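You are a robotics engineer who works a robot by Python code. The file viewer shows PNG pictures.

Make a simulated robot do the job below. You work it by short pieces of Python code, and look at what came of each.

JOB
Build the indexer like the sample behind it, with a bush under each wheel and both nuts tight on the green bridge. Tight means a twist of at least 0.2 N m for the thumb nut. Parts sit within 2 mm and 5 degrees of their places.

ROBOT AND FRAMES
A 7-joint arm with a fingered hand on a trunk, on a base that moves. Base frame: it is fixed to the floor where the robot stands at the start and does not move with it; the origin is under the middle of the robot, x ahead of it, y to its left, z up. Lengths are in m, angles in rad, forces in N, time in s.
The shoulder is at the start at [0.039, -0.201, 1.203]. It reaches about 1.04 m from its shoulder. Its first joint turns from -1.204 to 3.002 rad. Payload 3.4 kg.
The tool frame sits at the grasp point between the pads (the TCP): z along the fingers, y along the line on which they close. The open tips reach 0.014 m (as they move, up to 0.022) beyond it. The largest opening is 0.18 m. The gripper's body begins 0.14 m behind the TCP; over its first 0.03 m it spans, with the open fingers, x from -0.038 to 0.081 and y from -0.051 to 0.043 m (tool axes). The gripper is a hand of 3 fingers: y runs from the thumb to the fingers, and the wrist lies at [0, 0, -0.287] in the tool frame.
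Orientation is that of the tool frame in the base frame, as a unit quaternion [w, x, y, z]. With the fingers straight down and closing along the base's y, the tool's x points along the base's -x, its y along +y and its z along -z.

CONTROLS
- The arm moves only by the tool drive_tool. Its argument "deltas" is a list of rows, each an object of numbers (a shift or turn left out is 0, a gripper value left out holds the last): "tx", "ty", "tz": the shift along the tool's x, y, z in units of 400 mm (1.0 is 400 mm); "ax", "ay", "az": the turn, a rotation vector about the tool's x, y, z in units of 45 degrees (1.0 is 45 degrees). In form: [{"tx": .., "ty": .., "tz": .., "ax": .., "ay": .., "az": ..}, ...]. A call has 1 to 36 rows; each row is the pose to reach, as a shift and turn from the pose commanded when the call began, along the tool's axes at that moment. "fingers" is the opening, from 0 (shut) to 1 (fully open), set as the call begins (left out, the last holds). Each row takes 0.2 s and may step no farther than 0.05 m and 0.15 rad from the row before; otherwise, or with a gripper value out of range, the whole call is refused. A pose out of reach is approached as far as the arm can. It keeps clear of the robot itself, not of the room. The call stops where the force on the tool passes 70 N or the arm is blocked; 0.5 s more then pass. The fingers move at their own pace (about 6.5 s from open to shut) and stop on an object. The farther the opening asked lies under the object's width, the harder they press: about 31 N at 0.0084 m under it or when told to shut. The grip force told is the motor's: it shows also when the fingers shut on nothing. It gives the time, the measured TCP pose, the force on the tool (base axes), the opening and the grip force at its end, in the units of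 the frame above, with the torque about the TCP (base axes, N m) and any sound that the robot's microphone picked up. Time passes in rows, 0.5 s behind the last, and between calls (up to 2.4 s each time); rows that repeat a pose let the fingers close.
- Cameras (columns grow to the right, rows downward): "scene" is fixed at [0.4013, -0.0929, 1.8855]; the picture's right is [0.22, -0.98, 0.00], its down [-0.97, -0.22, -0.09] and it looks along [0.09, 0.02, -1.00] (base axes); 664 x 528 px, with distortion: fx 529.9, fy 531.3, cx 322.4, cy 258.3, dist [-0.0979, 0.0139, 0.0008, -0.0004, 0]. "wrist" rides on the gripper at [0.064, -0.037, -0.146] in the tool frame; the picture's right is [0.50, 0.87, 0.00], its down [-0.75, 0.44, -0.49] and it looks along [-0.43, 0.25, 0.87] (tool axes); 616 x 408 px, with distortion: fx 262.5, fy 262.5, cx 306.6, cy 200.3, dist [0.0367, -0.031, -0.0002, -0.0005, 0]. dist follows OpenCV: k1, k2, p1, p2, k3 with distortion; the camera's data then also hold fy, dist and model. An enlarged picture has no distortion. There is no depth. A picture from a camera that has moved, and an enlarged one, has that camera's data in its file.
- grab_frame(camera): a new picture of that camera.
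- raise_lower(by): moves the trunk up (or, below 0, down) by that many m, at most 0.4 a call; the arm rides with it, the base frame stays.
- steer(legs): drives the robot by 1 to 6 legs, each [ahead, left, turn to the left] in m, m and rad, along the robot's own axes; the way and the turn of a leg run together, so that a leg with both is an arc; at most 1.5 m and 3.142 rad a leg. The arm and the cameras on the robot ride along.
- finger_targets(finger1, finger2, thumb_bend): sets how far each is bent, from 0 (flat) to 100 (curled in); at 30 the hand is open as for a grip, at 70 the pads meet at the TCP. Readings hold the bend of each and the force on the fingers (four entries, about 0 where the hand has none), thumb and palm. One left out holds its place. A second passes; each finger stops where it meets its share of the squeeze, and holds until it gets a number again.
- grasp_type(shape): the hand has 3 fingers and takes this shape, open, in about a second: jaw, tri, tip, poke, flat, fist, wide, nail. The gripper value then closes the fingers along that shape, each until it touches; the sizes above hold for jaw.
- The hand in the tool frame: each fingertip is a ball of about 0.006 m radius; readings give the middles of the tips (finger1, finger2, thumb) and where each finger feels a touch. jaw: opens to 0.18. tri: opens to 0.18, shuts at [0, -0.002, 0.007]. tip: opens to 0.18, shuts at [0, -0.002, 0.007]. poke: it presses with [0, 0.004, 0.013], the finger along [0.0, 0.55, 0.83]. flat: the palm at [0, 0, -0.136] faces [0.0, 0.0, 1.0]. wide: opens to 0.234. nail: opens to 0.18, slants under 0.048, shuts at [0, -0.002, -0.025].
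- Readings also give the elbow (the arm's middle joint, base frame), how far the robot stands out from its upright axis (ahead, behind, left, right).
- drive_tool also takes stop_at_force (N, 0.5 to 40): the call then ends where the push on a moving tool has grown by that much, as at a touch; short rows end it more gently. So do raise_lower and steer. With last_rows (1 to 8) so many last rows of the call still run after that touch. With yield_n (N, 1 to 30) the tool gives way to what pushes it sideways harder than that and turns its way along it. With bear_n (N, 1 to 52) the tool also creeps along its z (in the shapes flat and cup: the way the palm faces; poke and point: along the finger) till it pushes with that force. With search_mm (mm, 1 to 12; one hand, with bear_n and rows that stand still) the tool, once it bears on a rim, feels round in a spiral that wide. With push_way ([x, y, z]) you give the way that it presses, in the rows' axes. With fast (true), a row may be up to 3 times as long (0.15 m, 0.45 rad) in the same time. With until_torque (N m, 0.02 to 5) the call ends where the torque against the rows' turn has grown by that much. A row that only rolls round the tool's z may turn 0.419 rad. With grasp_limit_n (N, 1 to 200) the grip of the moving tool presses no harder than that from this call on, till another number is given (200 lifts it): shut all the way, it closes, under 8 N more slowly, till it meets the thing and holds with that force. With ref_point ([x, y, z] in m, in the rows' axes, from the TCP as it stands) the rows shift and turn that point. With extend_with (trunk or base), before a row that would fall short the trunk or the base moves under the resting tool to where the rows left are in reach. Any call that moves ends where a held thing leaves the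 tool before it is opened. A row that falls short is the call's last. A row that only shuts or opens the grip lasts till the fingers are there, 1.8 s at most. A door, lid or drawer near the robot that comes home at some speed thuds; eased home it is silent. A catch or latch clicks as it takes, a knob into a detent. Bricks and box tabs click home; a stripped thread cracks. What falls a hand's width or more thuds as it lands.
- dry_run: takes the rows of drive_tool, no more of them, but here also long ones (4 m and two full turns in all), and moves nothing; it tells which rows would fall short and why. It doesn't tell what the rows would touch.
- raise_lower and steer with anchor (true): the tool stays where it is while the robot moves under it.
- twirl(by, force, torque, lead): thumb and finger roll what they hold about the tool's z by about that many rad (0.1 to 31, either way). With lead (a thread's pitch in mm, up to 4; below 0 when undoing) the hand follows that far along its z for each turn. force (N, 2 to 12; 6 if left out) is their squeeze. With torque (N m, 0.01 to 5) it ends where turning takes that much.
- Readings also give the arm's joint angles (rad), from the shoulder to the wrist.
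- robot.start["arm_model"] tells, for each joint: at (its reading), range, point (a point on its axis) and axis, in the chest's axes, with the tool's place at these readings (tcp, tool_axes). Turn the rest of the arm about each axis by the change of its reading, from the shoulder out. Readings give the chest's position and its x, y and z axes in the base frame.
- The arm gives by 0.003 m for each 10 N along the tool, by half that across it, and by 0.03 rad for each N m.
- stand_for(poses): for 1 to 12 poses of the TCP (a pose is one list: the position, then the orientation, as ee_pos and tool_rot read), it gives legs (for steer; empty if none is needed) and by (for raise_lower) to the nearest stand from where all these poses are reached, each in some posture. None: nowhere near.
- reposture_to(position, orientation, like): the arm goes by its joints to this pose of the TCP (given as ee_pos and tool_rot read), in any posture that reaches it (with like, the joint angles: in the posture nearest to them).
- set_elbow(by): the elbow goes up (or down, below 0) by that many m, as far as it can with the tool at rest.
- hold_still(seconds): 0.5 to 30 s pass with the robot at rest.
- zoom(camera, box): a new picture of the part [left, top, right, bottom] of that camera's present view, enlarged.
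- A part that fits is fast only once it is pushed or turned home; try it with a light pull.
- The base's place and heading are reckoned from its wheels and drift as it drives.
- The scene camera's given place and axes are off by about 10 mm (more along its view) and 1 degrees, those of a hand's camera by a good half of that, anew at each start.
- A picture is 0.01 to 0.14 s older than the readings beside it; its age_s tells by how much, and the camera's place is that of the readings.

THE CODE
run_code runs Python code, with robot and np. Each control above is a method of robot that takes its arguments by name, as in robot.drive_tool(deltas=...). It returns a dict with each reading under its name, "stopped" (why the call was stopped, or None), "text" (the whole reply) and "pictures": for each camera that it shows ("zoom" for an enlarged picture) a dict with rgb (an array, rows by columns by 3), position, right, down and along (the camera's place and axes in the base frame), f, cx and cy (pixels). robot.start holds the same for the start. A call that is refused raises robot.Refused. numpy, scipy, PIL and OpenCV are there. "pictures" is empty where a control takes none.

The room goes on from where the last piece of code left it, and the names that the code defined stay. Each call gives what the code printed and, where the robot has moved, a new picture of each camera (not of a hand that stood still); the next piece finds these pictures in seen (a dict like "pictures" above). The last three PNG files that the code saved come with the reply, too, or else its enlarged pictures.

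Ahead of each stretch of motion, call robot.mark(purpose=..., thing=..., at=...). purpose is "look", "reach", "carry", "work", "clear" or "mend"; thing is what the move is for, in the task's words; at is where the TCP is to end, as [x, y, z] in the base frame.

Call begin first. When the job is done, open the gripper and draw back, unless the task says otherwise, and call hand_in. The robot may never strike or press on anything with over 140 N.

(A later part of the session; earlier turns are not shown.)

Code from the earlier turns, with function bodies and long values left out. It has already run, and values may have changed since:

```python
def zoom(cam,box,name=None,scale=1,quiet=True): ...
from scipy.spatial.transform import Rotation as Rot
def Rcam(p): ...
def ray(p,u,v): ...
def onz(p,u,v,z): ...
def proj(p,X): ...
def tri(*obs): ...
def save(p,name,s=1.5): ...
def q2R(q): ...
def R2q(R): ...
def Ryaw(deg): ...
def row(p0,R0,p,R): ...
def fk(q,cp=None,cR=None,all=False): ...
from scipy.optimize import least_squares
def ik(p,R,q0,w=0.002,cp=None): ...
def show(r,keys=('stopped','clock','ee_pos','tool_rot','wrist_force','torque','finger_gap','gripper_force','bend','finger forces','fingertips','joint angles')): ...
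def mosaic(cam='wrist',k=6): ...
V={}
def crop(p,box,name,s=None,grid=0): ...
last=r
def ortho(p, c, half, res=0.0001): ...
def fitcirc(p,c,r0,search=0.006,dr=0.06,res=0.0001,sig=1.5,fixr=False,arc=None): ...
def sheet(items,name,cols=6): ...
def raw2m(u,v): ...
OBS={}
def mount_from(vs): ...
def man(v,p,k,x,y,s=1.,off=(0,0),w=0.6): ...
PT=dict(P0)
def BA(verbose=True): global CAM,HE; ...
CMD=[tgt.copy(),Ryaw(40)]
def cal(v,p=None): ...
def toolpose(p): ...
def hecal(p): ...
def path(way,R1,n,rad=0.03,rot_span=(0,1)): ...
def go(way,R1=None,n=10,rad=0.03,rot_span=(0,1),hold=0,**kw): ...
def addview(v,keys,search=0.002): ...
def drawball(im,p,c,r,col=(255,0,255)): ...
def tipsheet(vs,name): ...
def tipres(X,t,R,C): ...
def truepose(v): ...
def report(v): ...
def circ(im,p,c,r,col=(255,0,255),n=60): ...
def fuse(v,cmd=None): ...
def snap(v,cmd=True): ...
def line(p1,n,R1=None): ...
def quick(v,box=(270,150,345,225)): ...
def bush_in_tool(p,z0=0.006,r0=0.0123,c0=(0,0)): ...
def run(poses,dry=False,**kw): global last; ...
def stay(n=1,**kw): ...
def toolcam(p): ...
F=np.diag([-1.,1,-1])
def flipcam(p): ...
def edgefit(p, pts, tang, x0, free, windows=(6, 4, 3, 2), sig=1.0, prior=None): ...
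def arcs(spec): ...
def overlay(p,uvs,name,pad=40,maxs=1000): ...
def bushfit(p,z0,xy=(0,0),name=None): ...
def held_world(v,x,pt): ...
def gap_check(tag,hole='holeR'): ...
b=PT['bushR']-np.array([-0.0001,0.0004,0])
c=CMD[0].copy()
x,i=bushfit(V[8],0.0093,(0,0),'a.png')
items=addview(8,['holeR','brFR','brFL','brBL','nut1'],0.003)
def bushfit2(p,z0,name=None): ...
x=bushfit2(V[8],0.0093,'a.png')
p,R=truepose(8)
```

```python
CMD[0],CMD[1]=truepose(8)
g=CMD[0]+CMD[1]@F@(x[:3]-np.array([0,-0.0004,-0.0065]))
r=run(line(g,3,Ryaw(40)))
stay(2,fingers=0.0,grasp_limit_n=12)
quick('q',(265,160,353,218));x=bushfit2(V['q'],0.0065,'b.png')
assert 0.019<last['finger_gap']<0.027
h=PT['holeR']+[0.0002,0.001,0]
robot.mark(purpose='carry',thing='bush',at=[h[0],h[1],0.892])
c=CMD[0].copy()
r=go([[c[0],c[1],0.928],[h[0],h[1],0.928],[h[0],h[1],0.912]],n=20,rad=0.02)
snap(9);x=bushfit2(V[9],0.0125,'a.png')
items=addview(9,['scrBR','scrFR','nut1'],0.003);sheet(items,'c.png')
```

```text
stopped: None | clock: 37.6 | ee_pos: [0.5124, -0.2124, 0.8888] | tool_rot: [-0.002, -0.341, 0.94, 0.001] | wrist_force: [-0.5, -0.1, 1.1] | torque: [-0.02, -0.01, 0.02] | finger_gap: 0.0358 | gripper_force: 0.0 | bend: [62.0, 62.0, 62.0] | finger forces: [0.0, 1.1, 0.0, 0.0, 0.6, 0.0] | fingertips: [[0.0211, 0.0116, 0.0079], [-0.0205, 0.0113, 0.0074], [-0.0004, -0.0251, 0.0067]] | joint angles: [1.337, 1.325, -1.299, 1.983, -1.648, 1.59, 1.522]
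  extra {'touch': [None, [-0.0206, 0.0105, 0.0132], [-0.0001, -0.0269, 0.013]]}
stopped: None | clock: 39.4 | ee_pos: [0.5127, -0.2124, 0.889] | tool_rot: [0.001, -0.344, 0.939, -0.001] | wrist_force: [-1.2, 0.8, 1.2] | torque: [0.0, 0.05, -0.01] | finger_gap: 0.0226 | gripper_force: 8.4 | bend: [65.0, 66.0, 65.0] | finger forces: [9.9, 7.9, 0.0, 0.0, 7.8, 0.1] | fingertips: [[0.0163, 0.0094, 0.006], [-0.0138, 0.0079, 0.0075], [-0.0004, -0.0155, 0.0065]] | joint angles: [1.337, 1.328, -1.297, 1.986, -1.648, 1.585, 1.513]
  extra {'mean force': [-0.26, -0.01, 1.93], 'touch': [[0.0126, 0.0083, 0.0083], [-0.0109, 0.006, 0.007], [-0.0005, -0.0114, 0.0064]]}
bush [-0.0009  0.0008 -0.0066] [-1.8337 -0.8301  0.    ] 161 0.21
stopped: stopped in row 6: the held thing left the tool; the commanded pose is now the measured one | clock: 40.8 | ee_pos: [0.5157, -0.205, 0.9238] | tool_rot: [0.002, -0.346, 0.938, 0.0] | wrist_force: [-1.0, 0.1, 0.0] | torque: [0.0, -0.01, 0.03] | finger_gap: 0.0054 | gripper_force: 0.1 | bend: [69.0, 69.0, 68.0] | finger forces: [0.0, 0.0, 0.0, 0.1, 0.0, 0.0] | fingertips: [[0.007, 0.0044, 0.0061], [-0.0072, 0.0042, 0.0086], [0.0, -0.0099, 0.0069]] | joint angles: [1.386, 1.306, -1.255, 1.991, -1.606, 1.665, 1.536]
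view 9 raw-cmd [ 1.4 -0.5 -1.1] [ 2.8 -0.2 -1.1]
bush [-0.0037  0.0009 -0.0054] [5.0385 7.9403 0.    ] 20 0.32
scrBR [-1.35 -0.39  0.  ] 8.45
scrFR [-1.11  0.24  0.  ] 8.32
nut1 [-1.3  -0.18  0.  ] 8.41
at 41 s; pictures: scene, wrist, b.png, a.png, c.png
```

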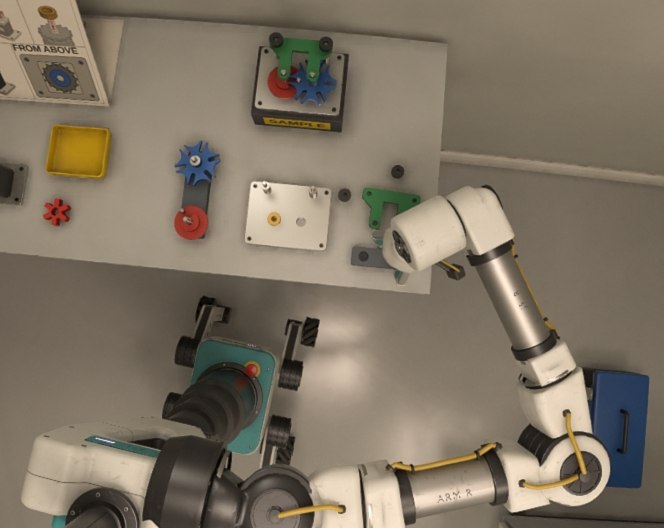

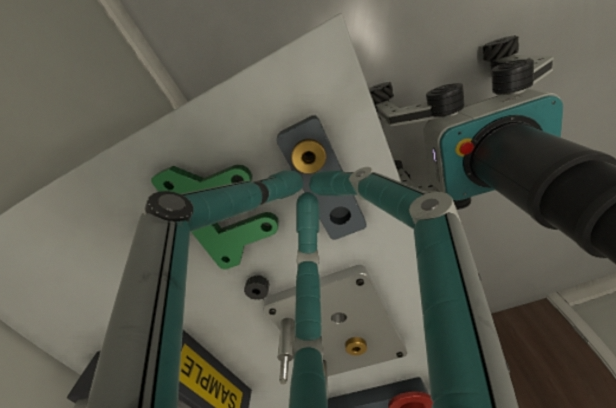

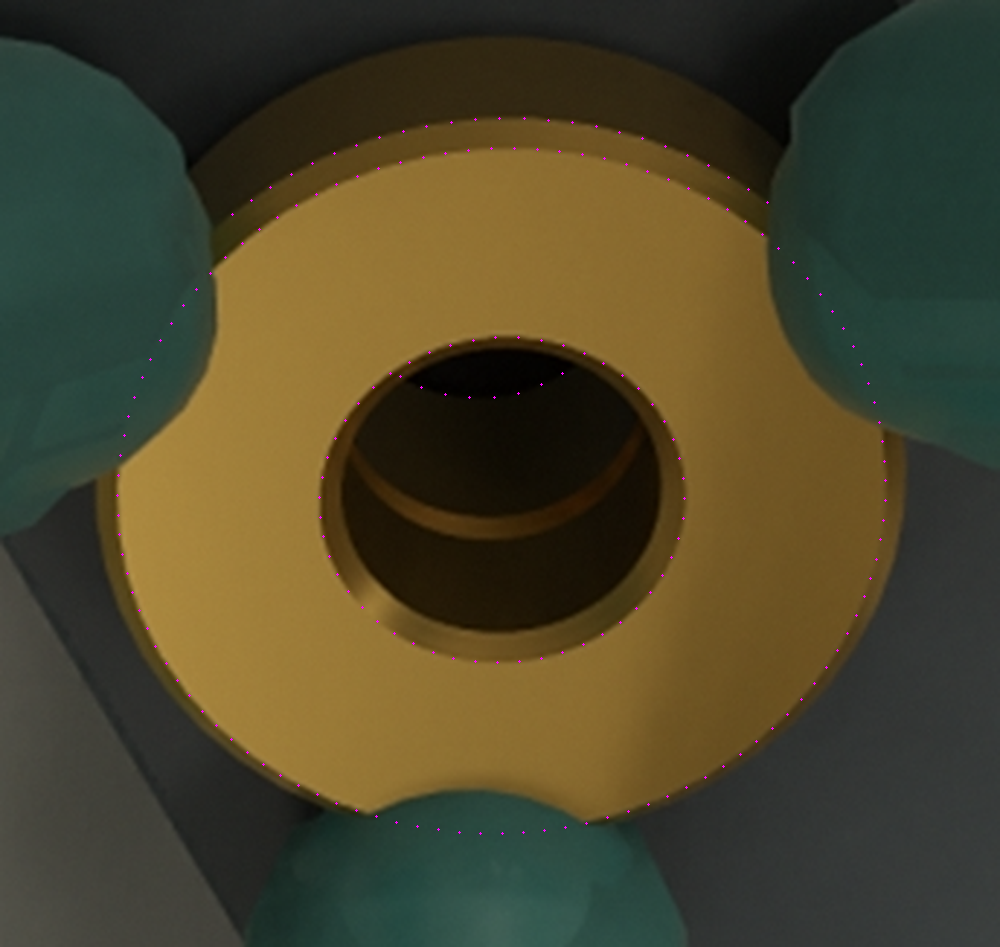

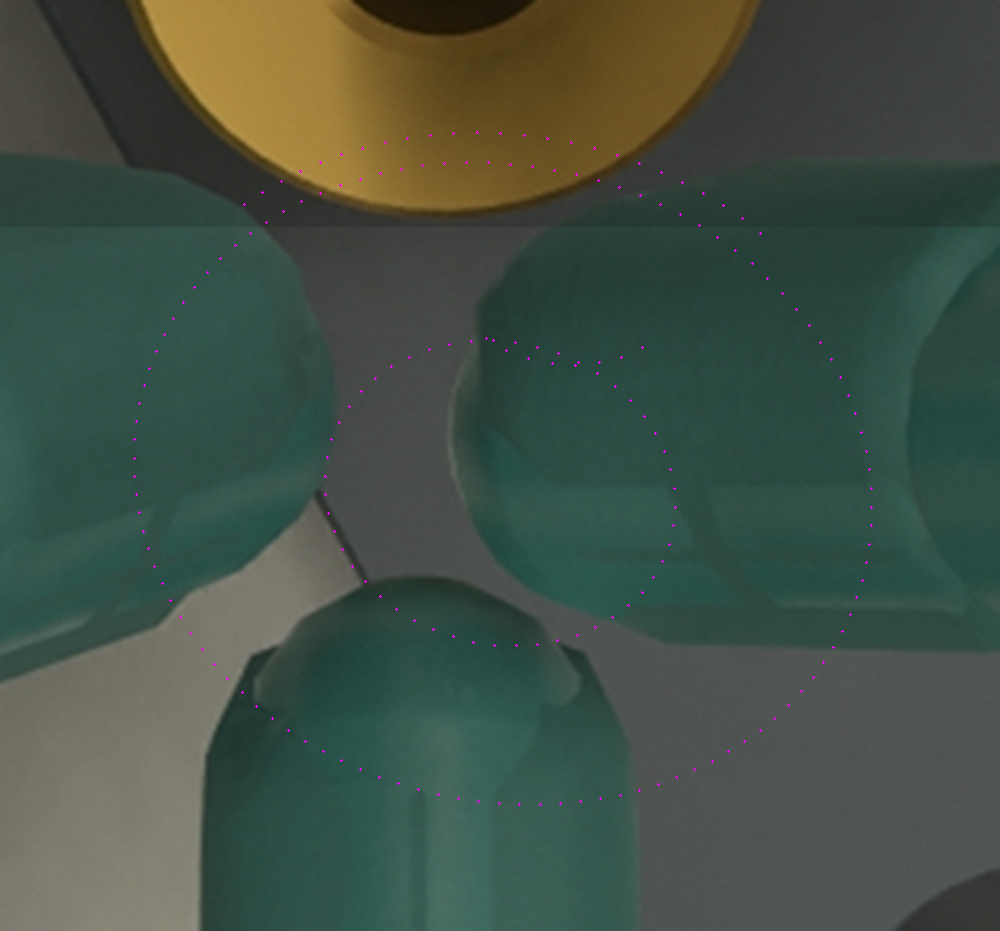

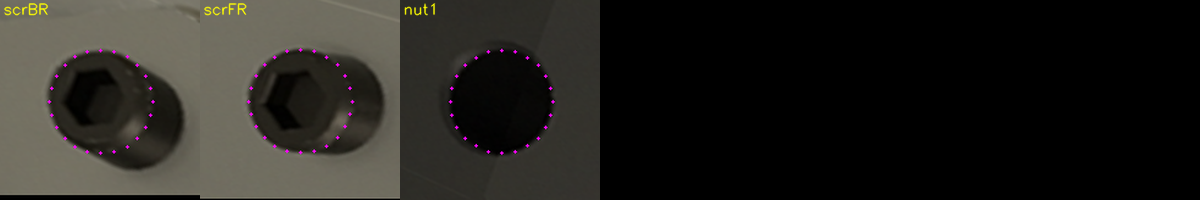

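```python
items=addview(9,['holeR','bushR','brFL','brBL'],0.003)
for k in('brFL','brBL','nut1'): OBS[(9,k)]['w']=0.4
fb=OBS.pop((9,'bushR'));BA(False);report(9)
CMD[0],CMD[1]=truepose(9)
bR=onz(cal(9),*fb['uv'],PT['bushR'][2]);print(bR,PT['bushR'])
robot.mark(purpose='mend',thing='bush',at=[bR[0],bR[1],0.856])
r=robot.grasp_type(shape='nail');show(r)
go([[bR[0],bR[1],0.900]],Ryaw(40),n=25,fingers=0.2)
snap(10);crop(V[10],[1340,900,2340,1700],'a.png',1.1)
```

```text
holeR [-0.96  0.06  0.  ] 18.94
bushR [-1.39  0.62  0.  ] 11.64
brFL [-1.22  0.38  0.  ] 11.3
brBL [-1.49 -0.08  0.  ] 8.41
handeye [ 0.0045 -0.0006 -0.0012  0.0059  0.0041  0.0114] sd [0.0004 0.0003 0.0006 0.0011 0.0012 0.0015] rms 0.27670643844010545
outliers []
true [ 0.5149 -0.2053  0.9244] cmd [ 0.5129 -0.2048  0.9249] diff mm [ 1.98 -0.45 -0.48] rot deg [ 0.02 -0.28  0.26]
[ 0.511  -0.2137  0.8817] [ 0.5113 -0.214   0.8817]
stopped: None | clock: 41.7 | ee_pos: [0.5154, -0.2053, 0.9238] | tool_rot: [0.002, -0.345, 0.939, 0.0] | wrist_force: [-0.1, 0.2, -0.8] | torque: [0.02, -0.01, 0.01] | finger_gap: 0.1789 | gripper_force: 0.1 | bend: [31.0, 31.0, 30.0] | finger forces: [0.0, 0.0, 0.1, 0.0, 0.0, 0.1] | fingertips: [[0.0822, 0.0458, 0.0072], [-0.0819, 0.0473, 0.0079], [0.0003, -0.0946, 0.0078]] | joint angles: [1.386, 1.306, -1.253, 1.99, -1.606, 1.665, 1.536]
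stopped: None | clock: 49.0 | ee_pos: [0.5118, -0.215, 0.9002] | tool_rot: [0.002, -0.345, 0.939, 0.0] | wrist_force: [-0.6, 0.2, 0.2] | torque: [-0.02, 0.0, -0.01] | finger_gap: 0.0369 | gripper_force: 0.1 | bend: [67.0, 67.0, 48.0] | finger forces: [0.1, 0.1, 0.0, 0.0, 0.0, 0.1] | fingertips: [[0.0211, 0.0122, -0.025], [-0.0214, 0.0122, -0.0249], [-0.0001, -0.0251, -0.0251]] | joint angles: [1.339, 1.333, -1.271, 1.993, -1.635, 1.609, 1.513]
view 10 raw-cmd [ 0.  -0.9 -0.5] [ 0.8 -1.3  0.2]
a.png [1340, 900, 2340, 1700] scale 1.1
at 49 s; pictures: scene, wrist, a.png
```

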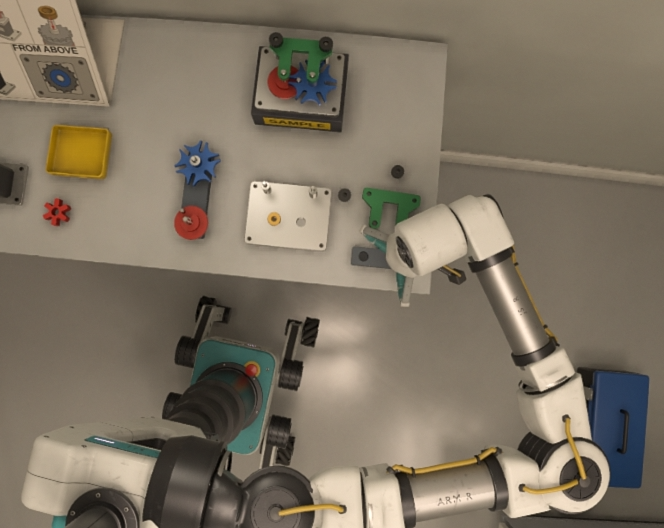

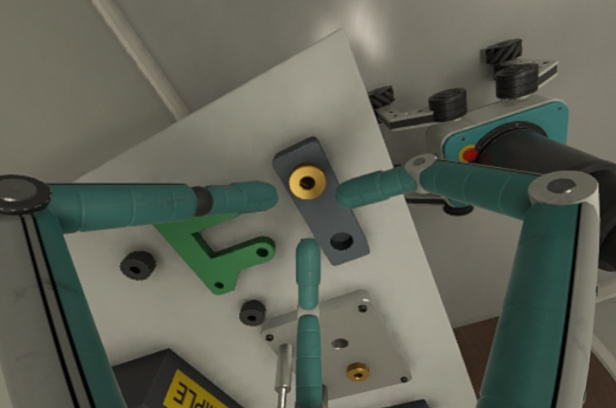

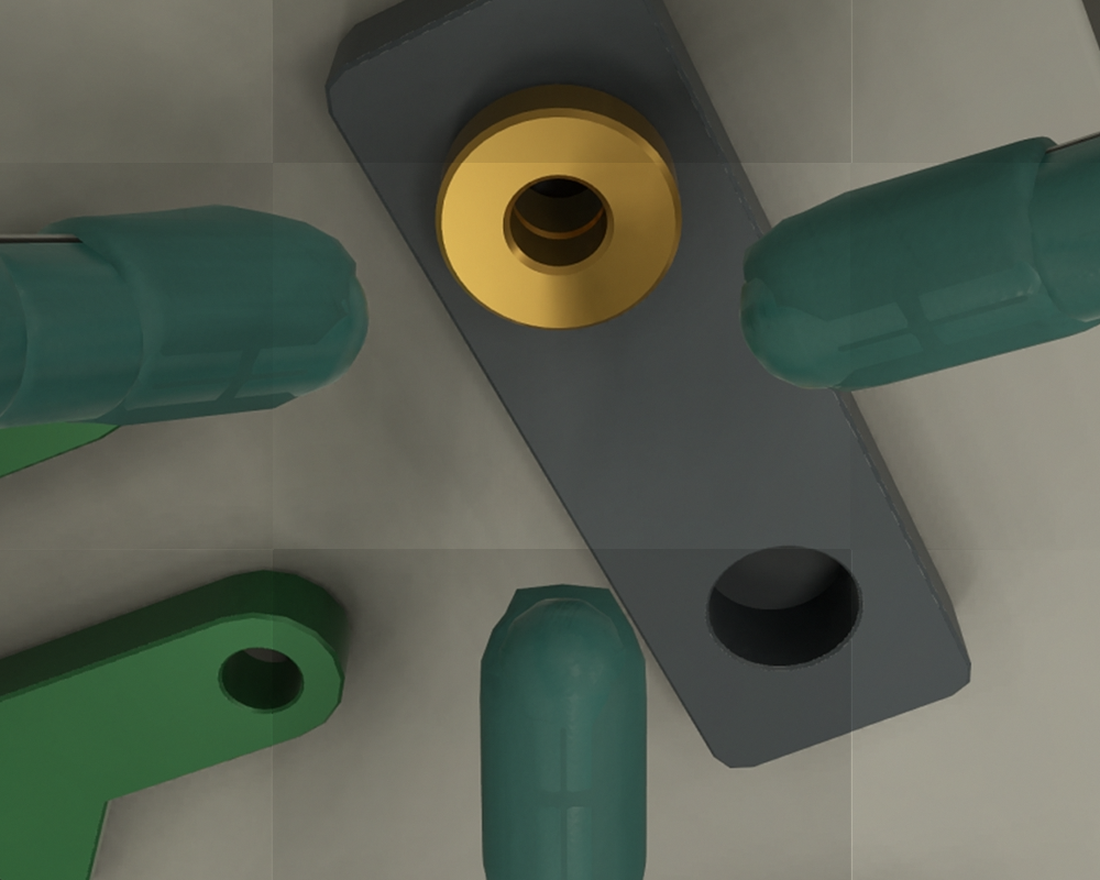

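```python
p=toolcam(seen['wrist'])
for nm,uv,xx in (('knuckle',(18,195),0.008),('dist joint',(200,201),0.003)):
    o,d=ray(p,*uv);print(nm,o+d*(xx-o[0])/d[0])
x=bushfit2(V[10],0.0185)
g=CMD[0]+CMD[1]@F@(x[:3]-np.array([0,-0.0003,0.0245]));print(g)
ps=path([[g[0],g[1],g[2]+0.015],g],CMD[1],10)+[(g-[0,0,0.0006*i],CMD[1]) for i in range(1,8)]
r=run(ps,stop_at_force=2.5)
snap(11);x=bushfit2(V[11],-0.026,'b.png');crop(V[11],[1500,1040,2200,1640],'a.png',1.6)
```

```text
knuckle [ 0.008  -0.0846 -0.0907]
dist joint [ 0.003  -0.0504 -0.0558]
bush [ 0.0005  0.0002 -0.0186] [-0.0373  0.2022  0.    ] 191 0.0
[ 0.511  -0.213   0.8569]
stopped: stopped in row 16: the force on the tool changed by as much as was asked; the commanded pose now lies on the row's line, as far along as the tool got | clock: 52.9 | ee_pos: [0.5106, -0.2141, 0.8573] | tool_rot: [0.002, -0.345, 0.939, -0.001] | wrist_force: [0.3, -0.4, 2.9] | torque: [-0.05, -0.02, 0.01] | finger_gap: 0.0354 | gripper_force: 0.0 | bend: [67.0, 67.0, 48.0] | finger forces: [0.0, 0.1, 0.0, 0.0, 3.0, 0.1] | fingertips: [[0.0211, 0.0122, -0.025], [-0.0214, 0.0122, -0.0249], [-0.0003, -0.0238, -0.025]] | joint angles: [1.265, 1.326, -1.302, 1.983, -1.696, 1.522, 1.511]
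  extra {'touch': [None, None, [0.0008, -0.0231, -0.0172]]}
view 11 raw-cmd [ 1.2  0.4 -0.7] [-0.4 -1.1  0. ]
bush [0.0003 0.     0.0248] [0.2758 0.1535 0.    ] 185 0.01
a.png [1500, 1040, 2200, 1640] scale 1.6
at 53 s; pictures: scene, wrist, b.png, a.png
```

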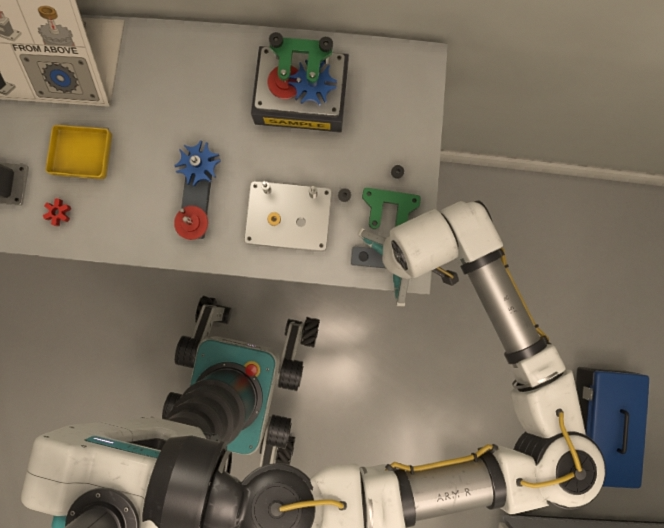

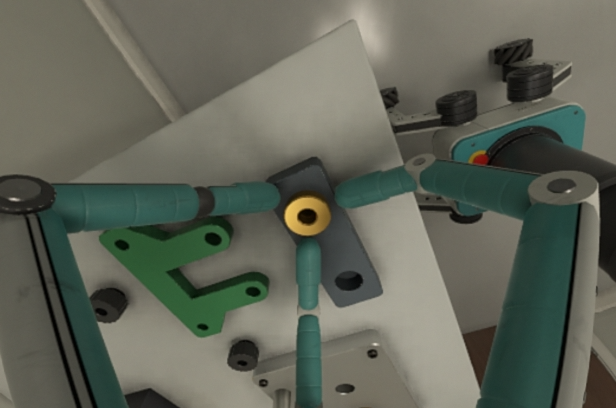

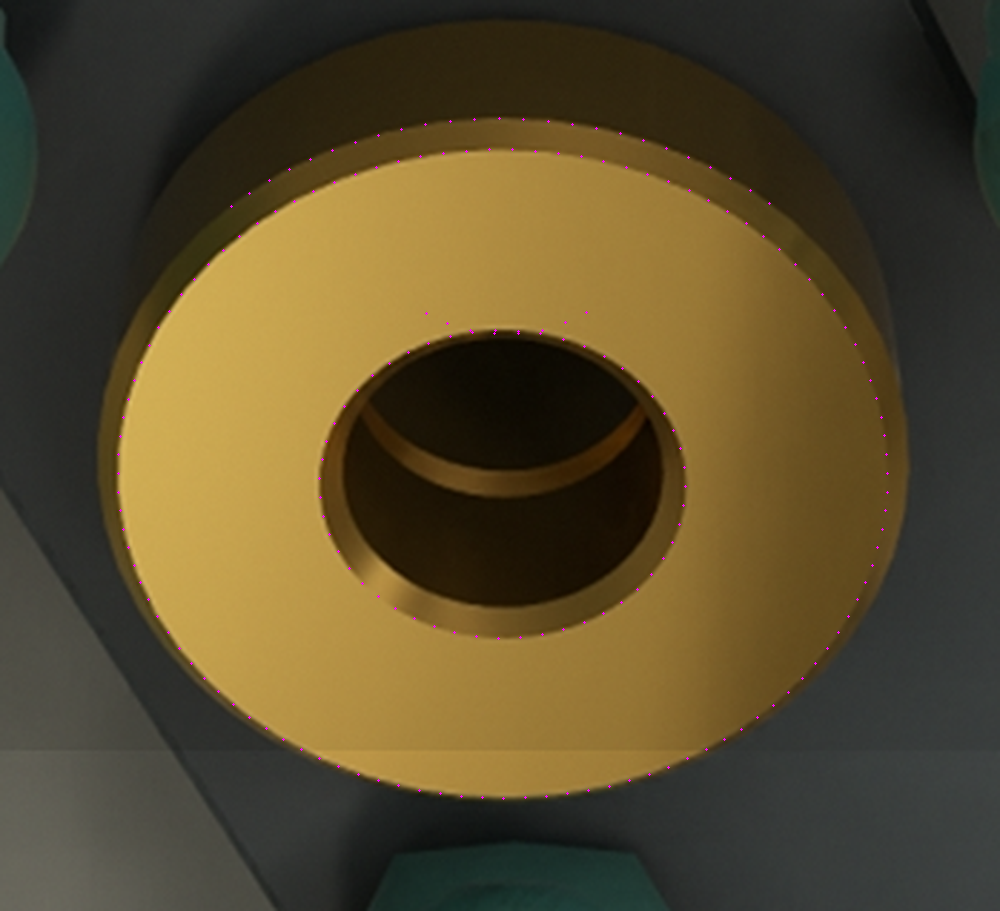

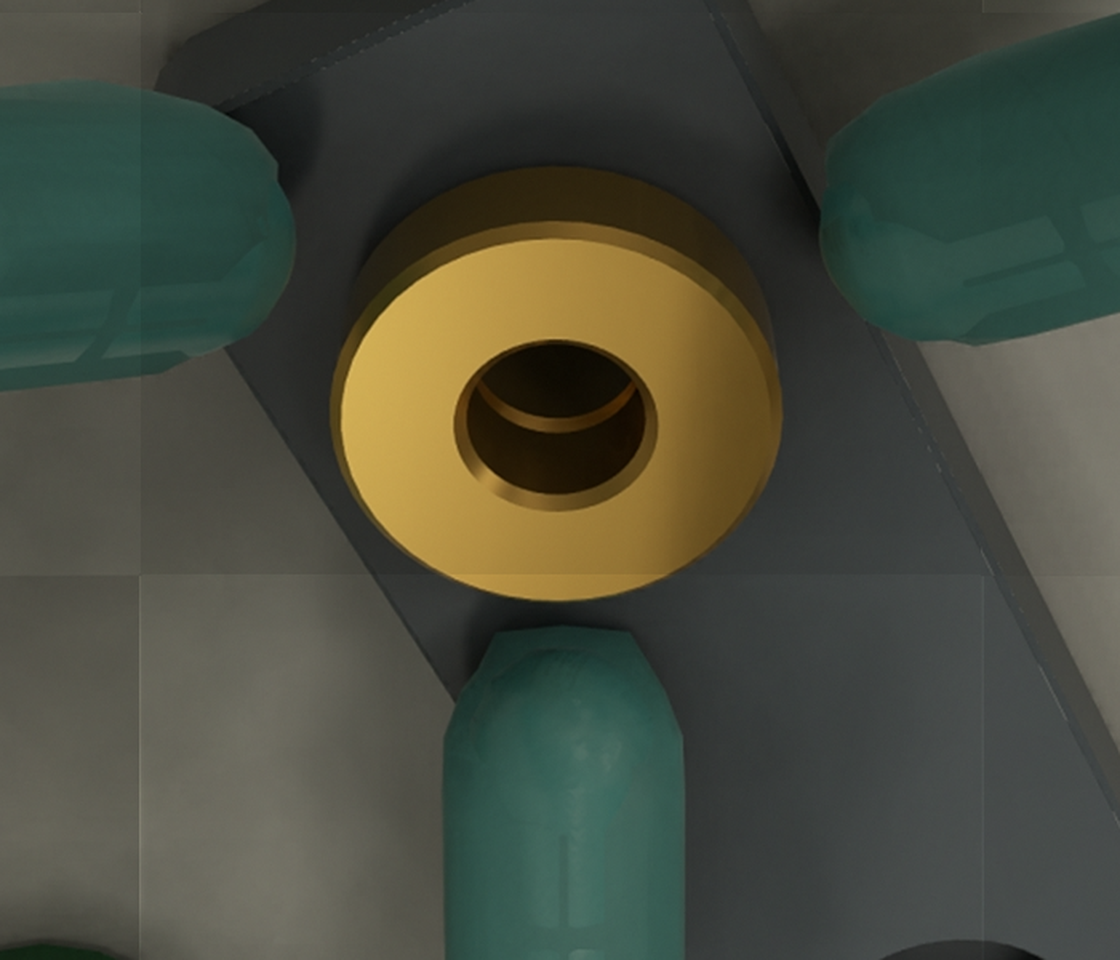

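```python
c=CMD[0].copy()
stay(6,fingers=0.0,grasp_limit_n=5,bear_n=3)
NB=(263,184,351,242)
quick('q',NB);x=bushfit2(V['q'],-0.025);save(V['q'],'a.png')
CMD[0][:2]=c[:2]
r=run(line(CMD[0]+[0,0,0.009],3))
quick('q',NB);x=bushfit2(V['q'],-0.023);save(V['q'],'b.png')
```

```text
stopped: None | clock: 54.9 | ee_pos: [0.5111, -0.2134, 0.8551] | tool_rot: [0.002, -0.345, 0.939, 0.0] | wrist_force: [2.3, -1.5, 3.0] | torque: [0.0, -0.02, -0.02] | finger_gap: 0.0226 | gripper_force: 4.9 | bend: [71.0, 71.0, 48.0] | finger forces: [3.5, 4.0, 0.0, 0.1, 7.1, 0.0] | fingertips: [[0.015, 0.0091, -0.0247], [-0.0145, 0.0085, -0.0241], [-0.0002, -0.0172, -0.0251]] | joint angles: [1.264, 1.326, -1.302, 1.981, -1.695, 1.52, 1.511]
  extra {'mean force': [1.08, -1.53, 2.32], 'touch': [[0.0112, 0.0075, -0.0246], [-0.0115, 0.0072, -0.0247], [0.0002, -0.0118, -0.0232]]}
bush [0.0002 0.0007 0.0257] [-0.4688  0.5324  0.    ] 158 0.24
stopped: None | clock: 55.9 | ee_pos: [0.5106, -0.2122, 0.863] | tool_rot: [0.002, -0.345, 0.939, 0.0] | wrist_force: [-0.8, -0.7, 0.1] | torque: [0.01, 0.02, -0.01] | finger_gap: 0.0212 | gripper_force: 4.8 | bend: [71.0, 71.0, 48.0] | finger forces: [3.2, 3.6, 0.1, 0.0, 3.3, 0.0] | fingertips: [[0.015, 0.0087, -0.0264], [-0.0145, 0.0085, -0.0241], [0.0006, -0.0159, -0.0243]] | joint angles: [1.272, 1.326, -1.293, 1.986, -1.684, 1.538, 1.513]
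  extra {'touch': [[0.0124, 0.0073, -0.0199], [-0.0111, 0.0085, -0.0199], [-0.0001, -0.0106, -0.0242]]}
bush [-0.0026 -0.0011  0.0251] [2.8991 0.9482 0.    ] 51 0.3
at 56 s; pictures: scene, wrist, a.png, b.png
```

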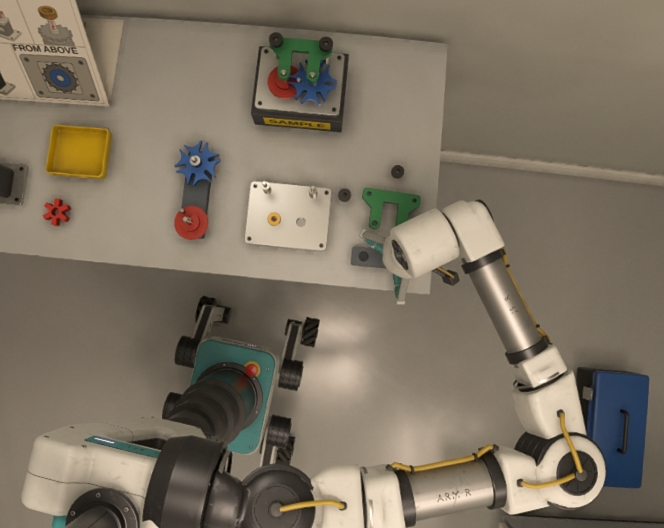

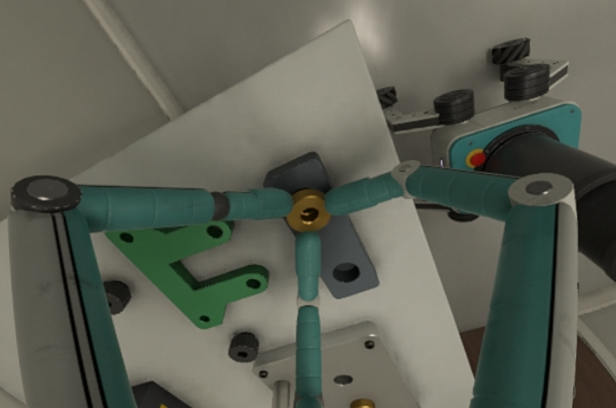

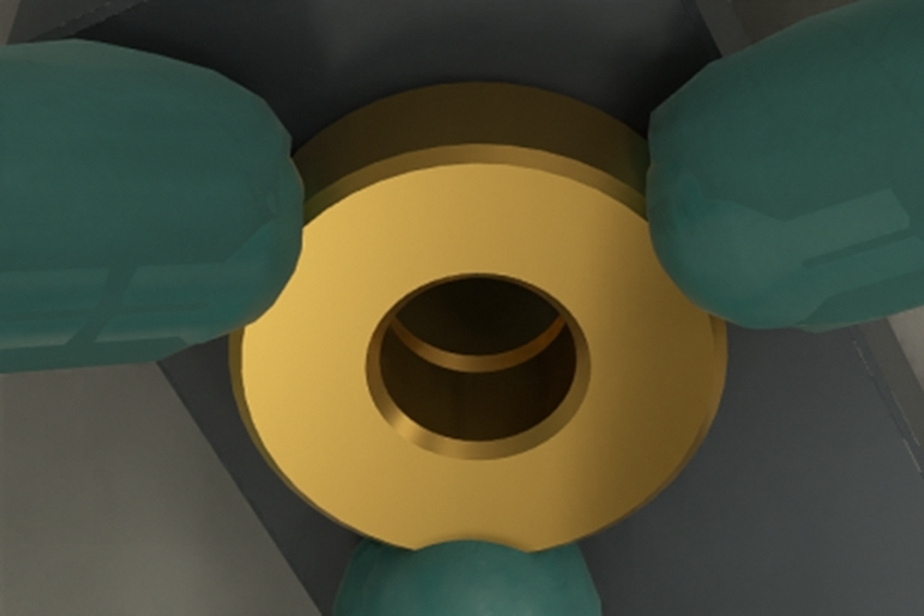

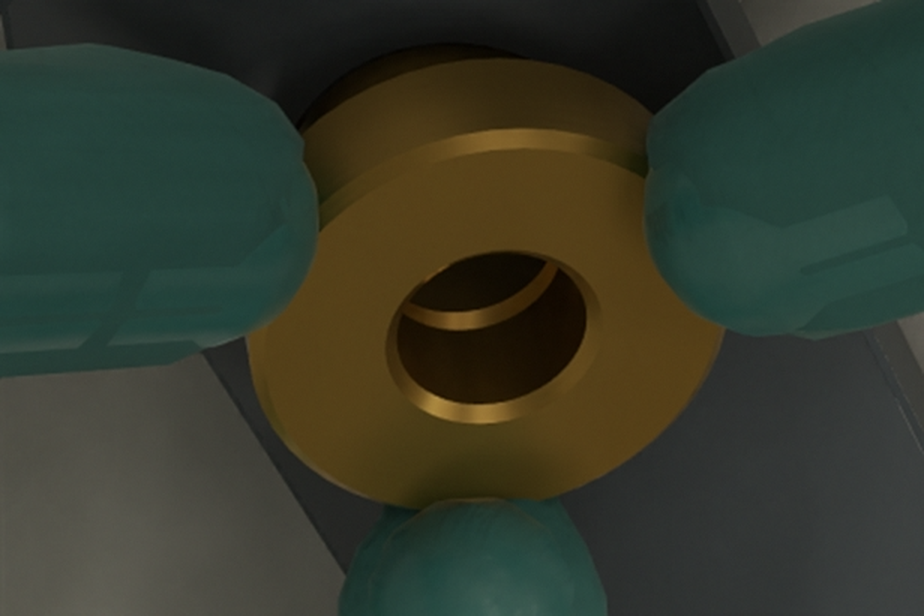

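```python
stay(3,fingers=0.0,grasp_limit_n=11)
quick('q',NB);x=bushfit2(V['q'],-0.021,'b.png');save(V['q'],'a.png')
```

```text
stopped: None | clock: 56.6 | ee_pos: [0.5105, -0.2121, 0.8631] | tool_rot: [0.002, -0.345, 0.939, 0.0] | wrist_force: [-0.8, 0.6, -0.6] | torque: [0.0, 0.0, 0.0] | finger_gap: 0.0224 | gripper_force: 11.6 | bend: [71.0, 71.0, 48.0] | finger forces: [8.2, 8.8, 0.0, 0.0, 7.7, 0.0] | fingertips: [[0.015, 0.0087, -0.0264], [-0.0145, 0.0085, -0.0241], [0.0004, -0.0146, -0.0272]] | joint angles: [1.272, 1.326, -1.293, 1.986, -1.686, 1.538, 1.515]
  extra {'mean force': [-0.7, 0.81, -0.44], 'touch': [[0.0127, 0.0078, -0.0202], [-0.0117, 0.0088, -0.0201], [0.0002, -0.0111, -0.0253]]}
bush [-0.002  -0.0007  0.0247] [2.178  4.9636 0.    ] 46 0.49
at 57 s; pictures: scene, wrist, b.png, a.png
```

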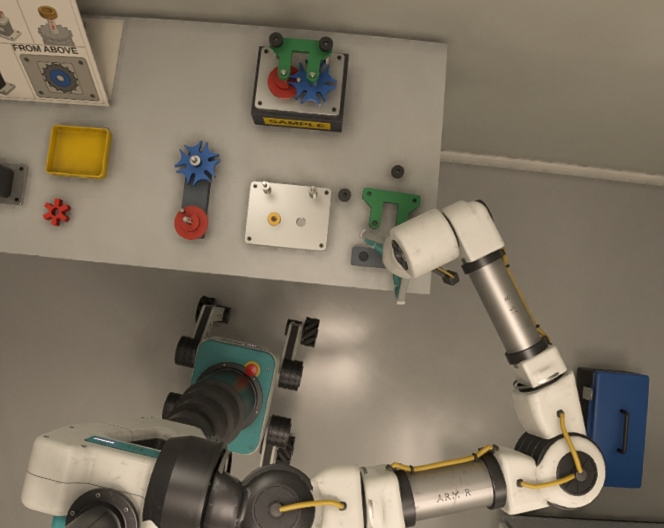

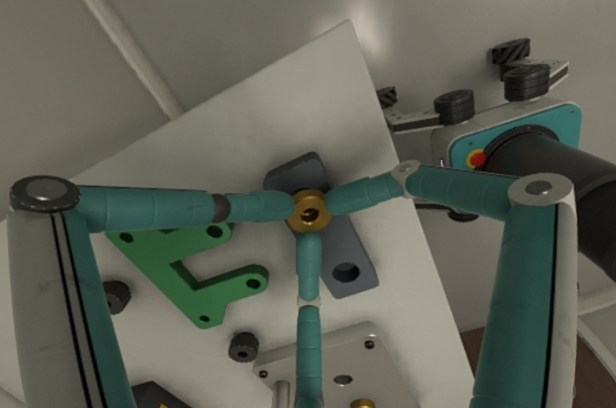

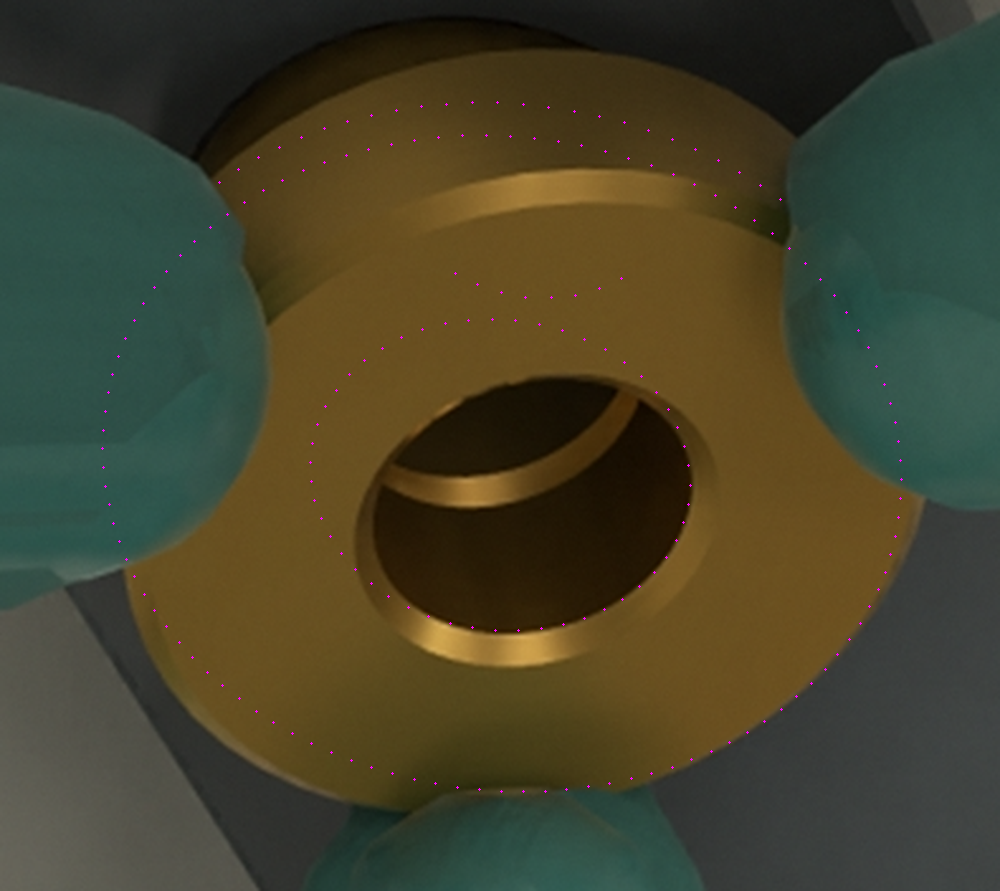

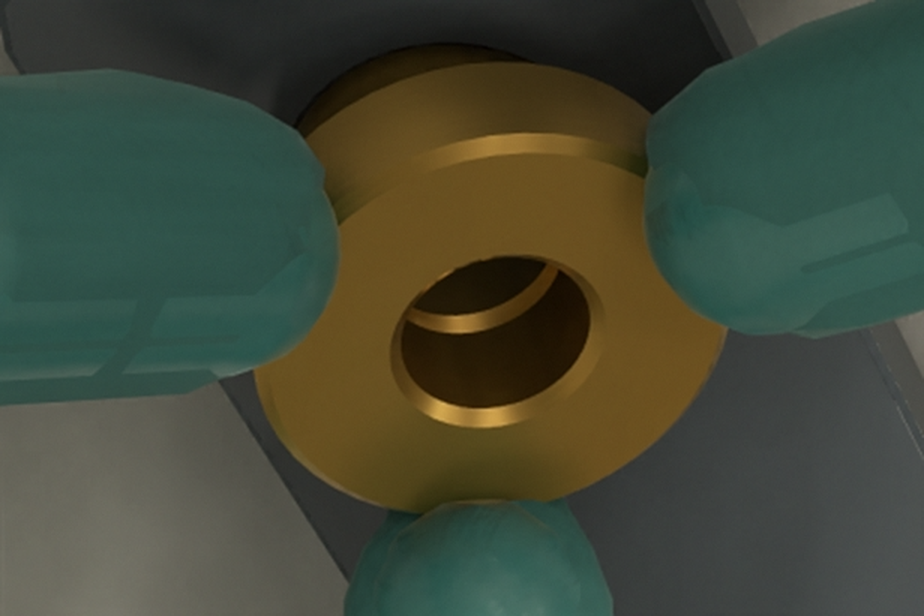

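```python
BP,BT=arcs([(0.00585,0,0,360),(0.0123,0,0,360),(0.013,-0.0007,170,250),(0.013,-0.0074,175,245),(0.0051,-0.00075,-40,100),(0.0051,-0.0073,-10,70)])
def bushfit3(p,x0,name=None,tries=30,sp=(0.001,0.05)):
    q=flipcam(p);best=None;rs=np.random.RandomState(0)
    for t in range(tries):
        xi=np.array(x0,float)+(t>0)*np.r_[rs.randn(3)*sp[0],rs.randn(2)*sp[1],0]
        try: x,i=edgefit(q,BP,BT,xi,[0,1,2,3,4],windows=(10,6,4,2,1.25))
        except Exception as e: continue
        if best is None or i['n']>best[1]['n']: best=(x,i)
    x,i=best
    if name: overlay(q,[i['uv']],name)
    print('bush',x[:3],np.degrees(x[3:]),i['n'],round(i['med'],2));return x
x=bushfit3(V['q'],[-0.0005,0.0012,0.023,-0.23,0,0],'a.png')
```

```text
bush [0.     0.0019 0.0226] [-13.0946   0.294    0.    ] 166 0.23
at 57 s; pictures: a.png
```

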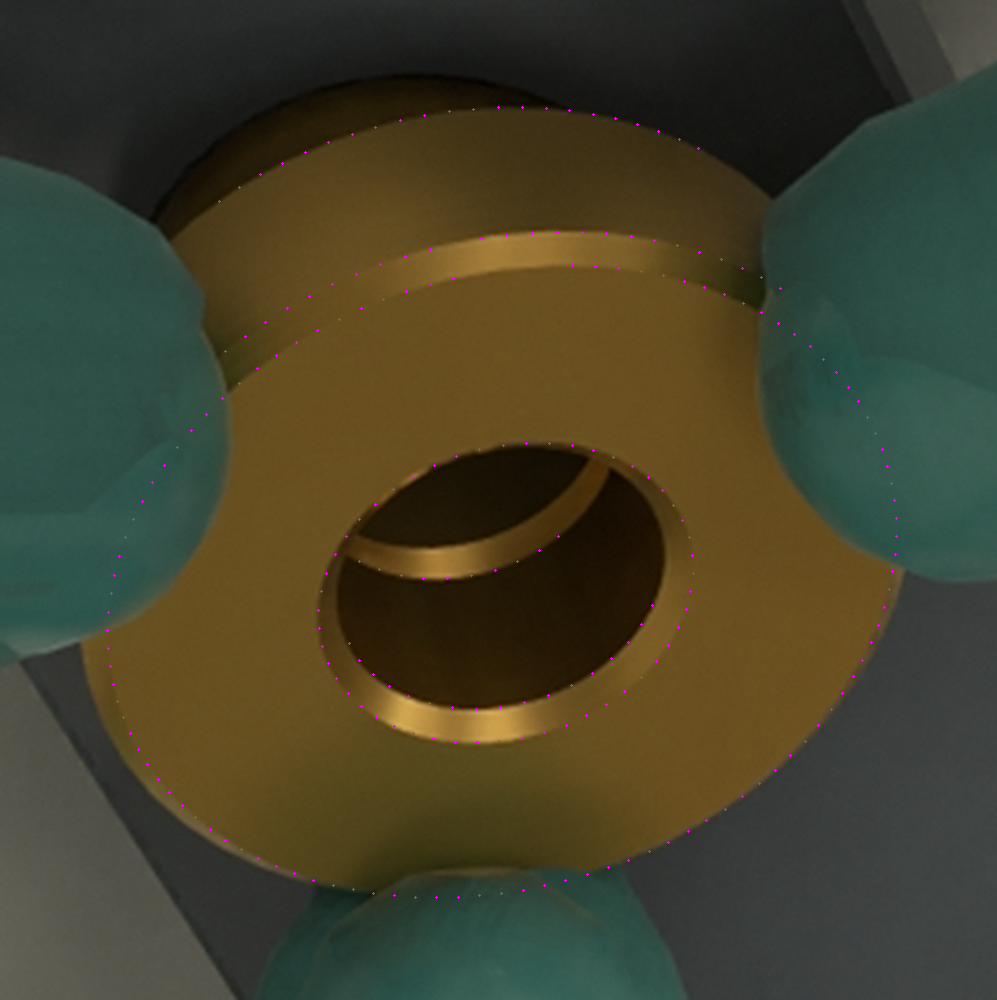

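```python
p=toolcam(seen['wrist']);K=[]
for uv in ((78,192),(130,199),(153,203),(168,206),(18,195),(42,192)):
    o,d=ray(p,*uv);X=o+d*(0.008-o[0])/d[0];K.append([-X[1],X[2]])
K=np.array(K);tipsrz=np.array([[0.096,0.007],[0.028,0.008],[0.0162,0.0065],[0.0095,0.007],[0.025,-0.025],[0.0146,-0.027]])
s=least_squares(lambda a:np.linalg.norm(K-a[:2],axis=1)-a[2],[0.03,-0.16,0.09]);FB=s.x;print(K,FB,np.linalg.norm(K-tipsrz,axis=1))
def finger_pts(rt,zt,L2=0.091):
    B=FB[:2];T=np.array([rt,zt]);d=np.linalg.norm(T-B);a=(FB[2]**2-L2**2+d*d)/(2*d);h=np.sqrt(max(FB[2]**2-a*a,0));u=(T-B)/d
    Kk=B+a*u+h*np.array([u[1],-u[0]]);rz=np.vstack([np.linspace(T,Kk,30),np.linspace(Kk,B,20)])
    return np.array([[[r*np.cos(a),r*np.sin(a),z] for r,z in rz] for a in np.radians([30,150,270])])
def clear(p,R,rt,zt,obst):
    W=finger_pts(rt,zt)@R.T+p;out={}
    for k,(c,r) in obst.items():
        dr=np.maximum(np.linalg.norm(W[...,:2]-c[:2],axis=-1)-r,0);dz=np.maximum(W[...,2]-c[2],0);out[k]=round(float(np.hypot(dr,dz).min()-0.009)*1000)
    return out
OB={'studL':(PT['postL'],0.004),'studR':(PT['postR'],0.004),'postL':(PT['postL']-[0,0,0.02],0.008),'postR':(PT['postR']-[0,0,0.02],0.008)}
def pose_for(x,pt,world,yaw):
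    Rb=Rot.from_rotvec(x[3:]).as_matrix();Rf=Rot.from_euler('z',yaw,degrees=True).as_matrix()@Rb.T
    return np.array(world)-Rf@(Rb@np.array(pt)+x[:3]),Rf@F
for yaw in (20,30,40,50):
    p,R=pose_for(x,[0,0,0],PT['holeR']+[0,0,0.008],yaw);print(yaw,p,clear(p,R,0.016,-0.025,OB),clear(p,R,0.025,-0.025,OB))
p,R=pose_for(x,[0,0,0],PT['holeR']+[0,0,0.027],40);c=CMD[0].copy()
ps=path([[c[0],c[1],0.888],[p[0],p[1],0.888],p],R,22,0.012,(0.2,0.9))
print(run(ps,dry=True));print(min(min(clear(a,b,0.016,-0.025,OB).values()) for a,b in ps))
```

```text
[[ 0.0769 -0.0819]
 [ 0.0662 -0.0763]
 [ 0.0606 -0.0739]
 [ 0.0566 -0.0724]
 [ 0.0846 -0.0907]
 [ 0.0822 -0.0868]] [ 0.0469 -0.1194  0.0477] [0.0909 0.0925 0.0918 0.0923 0.0888 0.0903]
20 [ 0.5444 -0.0157  0.859 ] {'studL': 23, 'studR': 33, 'postL': 28, 'postR': 29} {'studL': 23, 'studR': 34, 'postL': 27, 'postR': 30}
30 [ 0.5439 -0.0159  0.859 ] {'studL': 14, 'studR': 31, 'postL': 23, 'postR': 27} {'studL': 14, 'studR': 31, 'postL': 22, 'postR': 27}
40 [ 0.5434 -0.0162  0.859 ] {'studL': 11, 'studR': 23, 'postL': 21, 'postR': 19} {'studL': 11, 'studR': 23, 'postL': 20, 'postR': 19}
50 [ 0.543  -0.0166  0.859 ] {'studL': 15, 'studR': 15, 'postL': 24, 'postR': 11} {'studL': 15, 'studR': 15, 'postL': 22, 'postR': 11}
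every row is in reach
fingertips at the last pose, as now bent (base frame): [[0.53, -0.024, 0.905], [0.553, -0.005, 0.905], [0.557, -0.033, 0.901]]
19
at 57 s; pictures: scene, wrist
```

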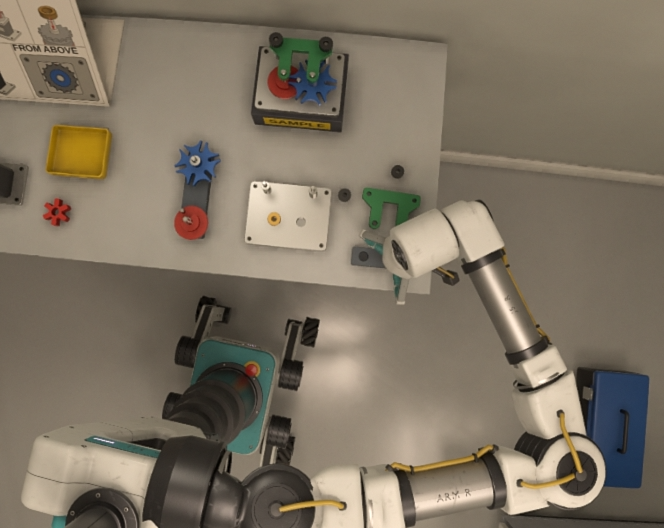

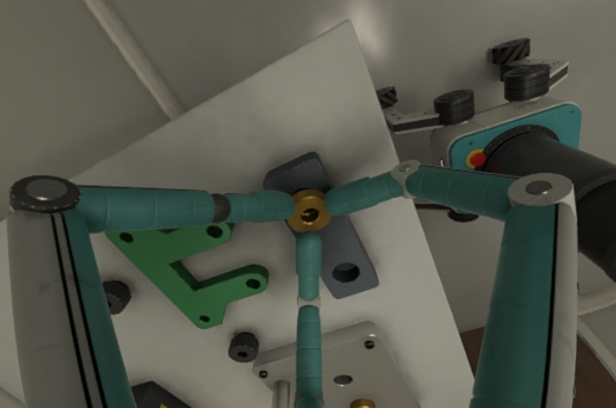

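```python
robot.mark(purpose='carry',thing='bush',at=[0.5437,-0.016,0.859])
x_old=x.copy()
r=run(line(CMD[0]+[0,0,0.008],3))
quick('q',NB);x=bushfit3(V['q'],x_old,'b.png',12)
assert r['stopped'] is None and np.degrees(np.linalg.norm(x[3:]-x_old[3:]))<3 and np.linalg.norm(x[:3]-x_old[:3])<0.0015
p,R=pose_for(x,[0,0,0],PT['holeR']+[0,0,0.027],34);c=CMD[0].copy()
r=go([[c[0],c[1],0.888],[p[0],p[1],0.888],p],R,22,0.012,(0.15,0.9))
snap(12);x=bushfit3(V[12],x,'b.png',12);crop(V[12],[1500,960,2200,1560],'a.png',1.6)
```

```text
stopped: None | clock: 57.7 | ee_pos: [0.5102, -0.2137, 0.8708] | tool_rot: [0.002, -0.345, 0.939, 0.0] | wrist_force: [0.7, 0.2, 0.6] | torque: [0.02, 0.03, -0.01] | finger_gap: 0.021 | gripper_force: 11.3 | bend: [71.0, 71.0, 48.0] | finger forces: [7.6, 8.1, 0.0, 0.0, 9.0, 0.1] | fingertips: [[0.0145, 0.0073, -0.0255], [-0.0141, 0.0086, -0.0256], [-0.0007, -0.0154, -0.026]] | joint angles: [1.283, 1.33, -1.283, 1.988, -1.674, 1.553, 1.511]
  extra {'touch': [[0.0113, 0.0045, -0.0192], [-0.0101, 0.0067, -0.0202], [-0.0004, -0.0137, -0.0196]]}
bush [-0.0018 -0.0009  0.0233] [-5.2269  1.8926  0.    ] 60 0.39
Traceback (most recent call last):
  File "code42", line 6, in <module>
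    assert r['stopped'] is None and np.degrees(np.linalg.norm(x[3:]-x_old[3:]))<3 and np.linalg.norm(x[:3]-x_old[:3])<0.0015
           ^^^^^^^^^^^^^^^^^^^^^^^^^^^^^^^^^^^^^^^^^^^^^^^^^^^^^^^^^^^^^^^^^^^^^^^^^^^^^^^^^^^^^^^^^^^^^^^^^^^^^^^^^^^^^^^^^
AssertionError
at 58 s; pictures: scene, wrist, b.png
```

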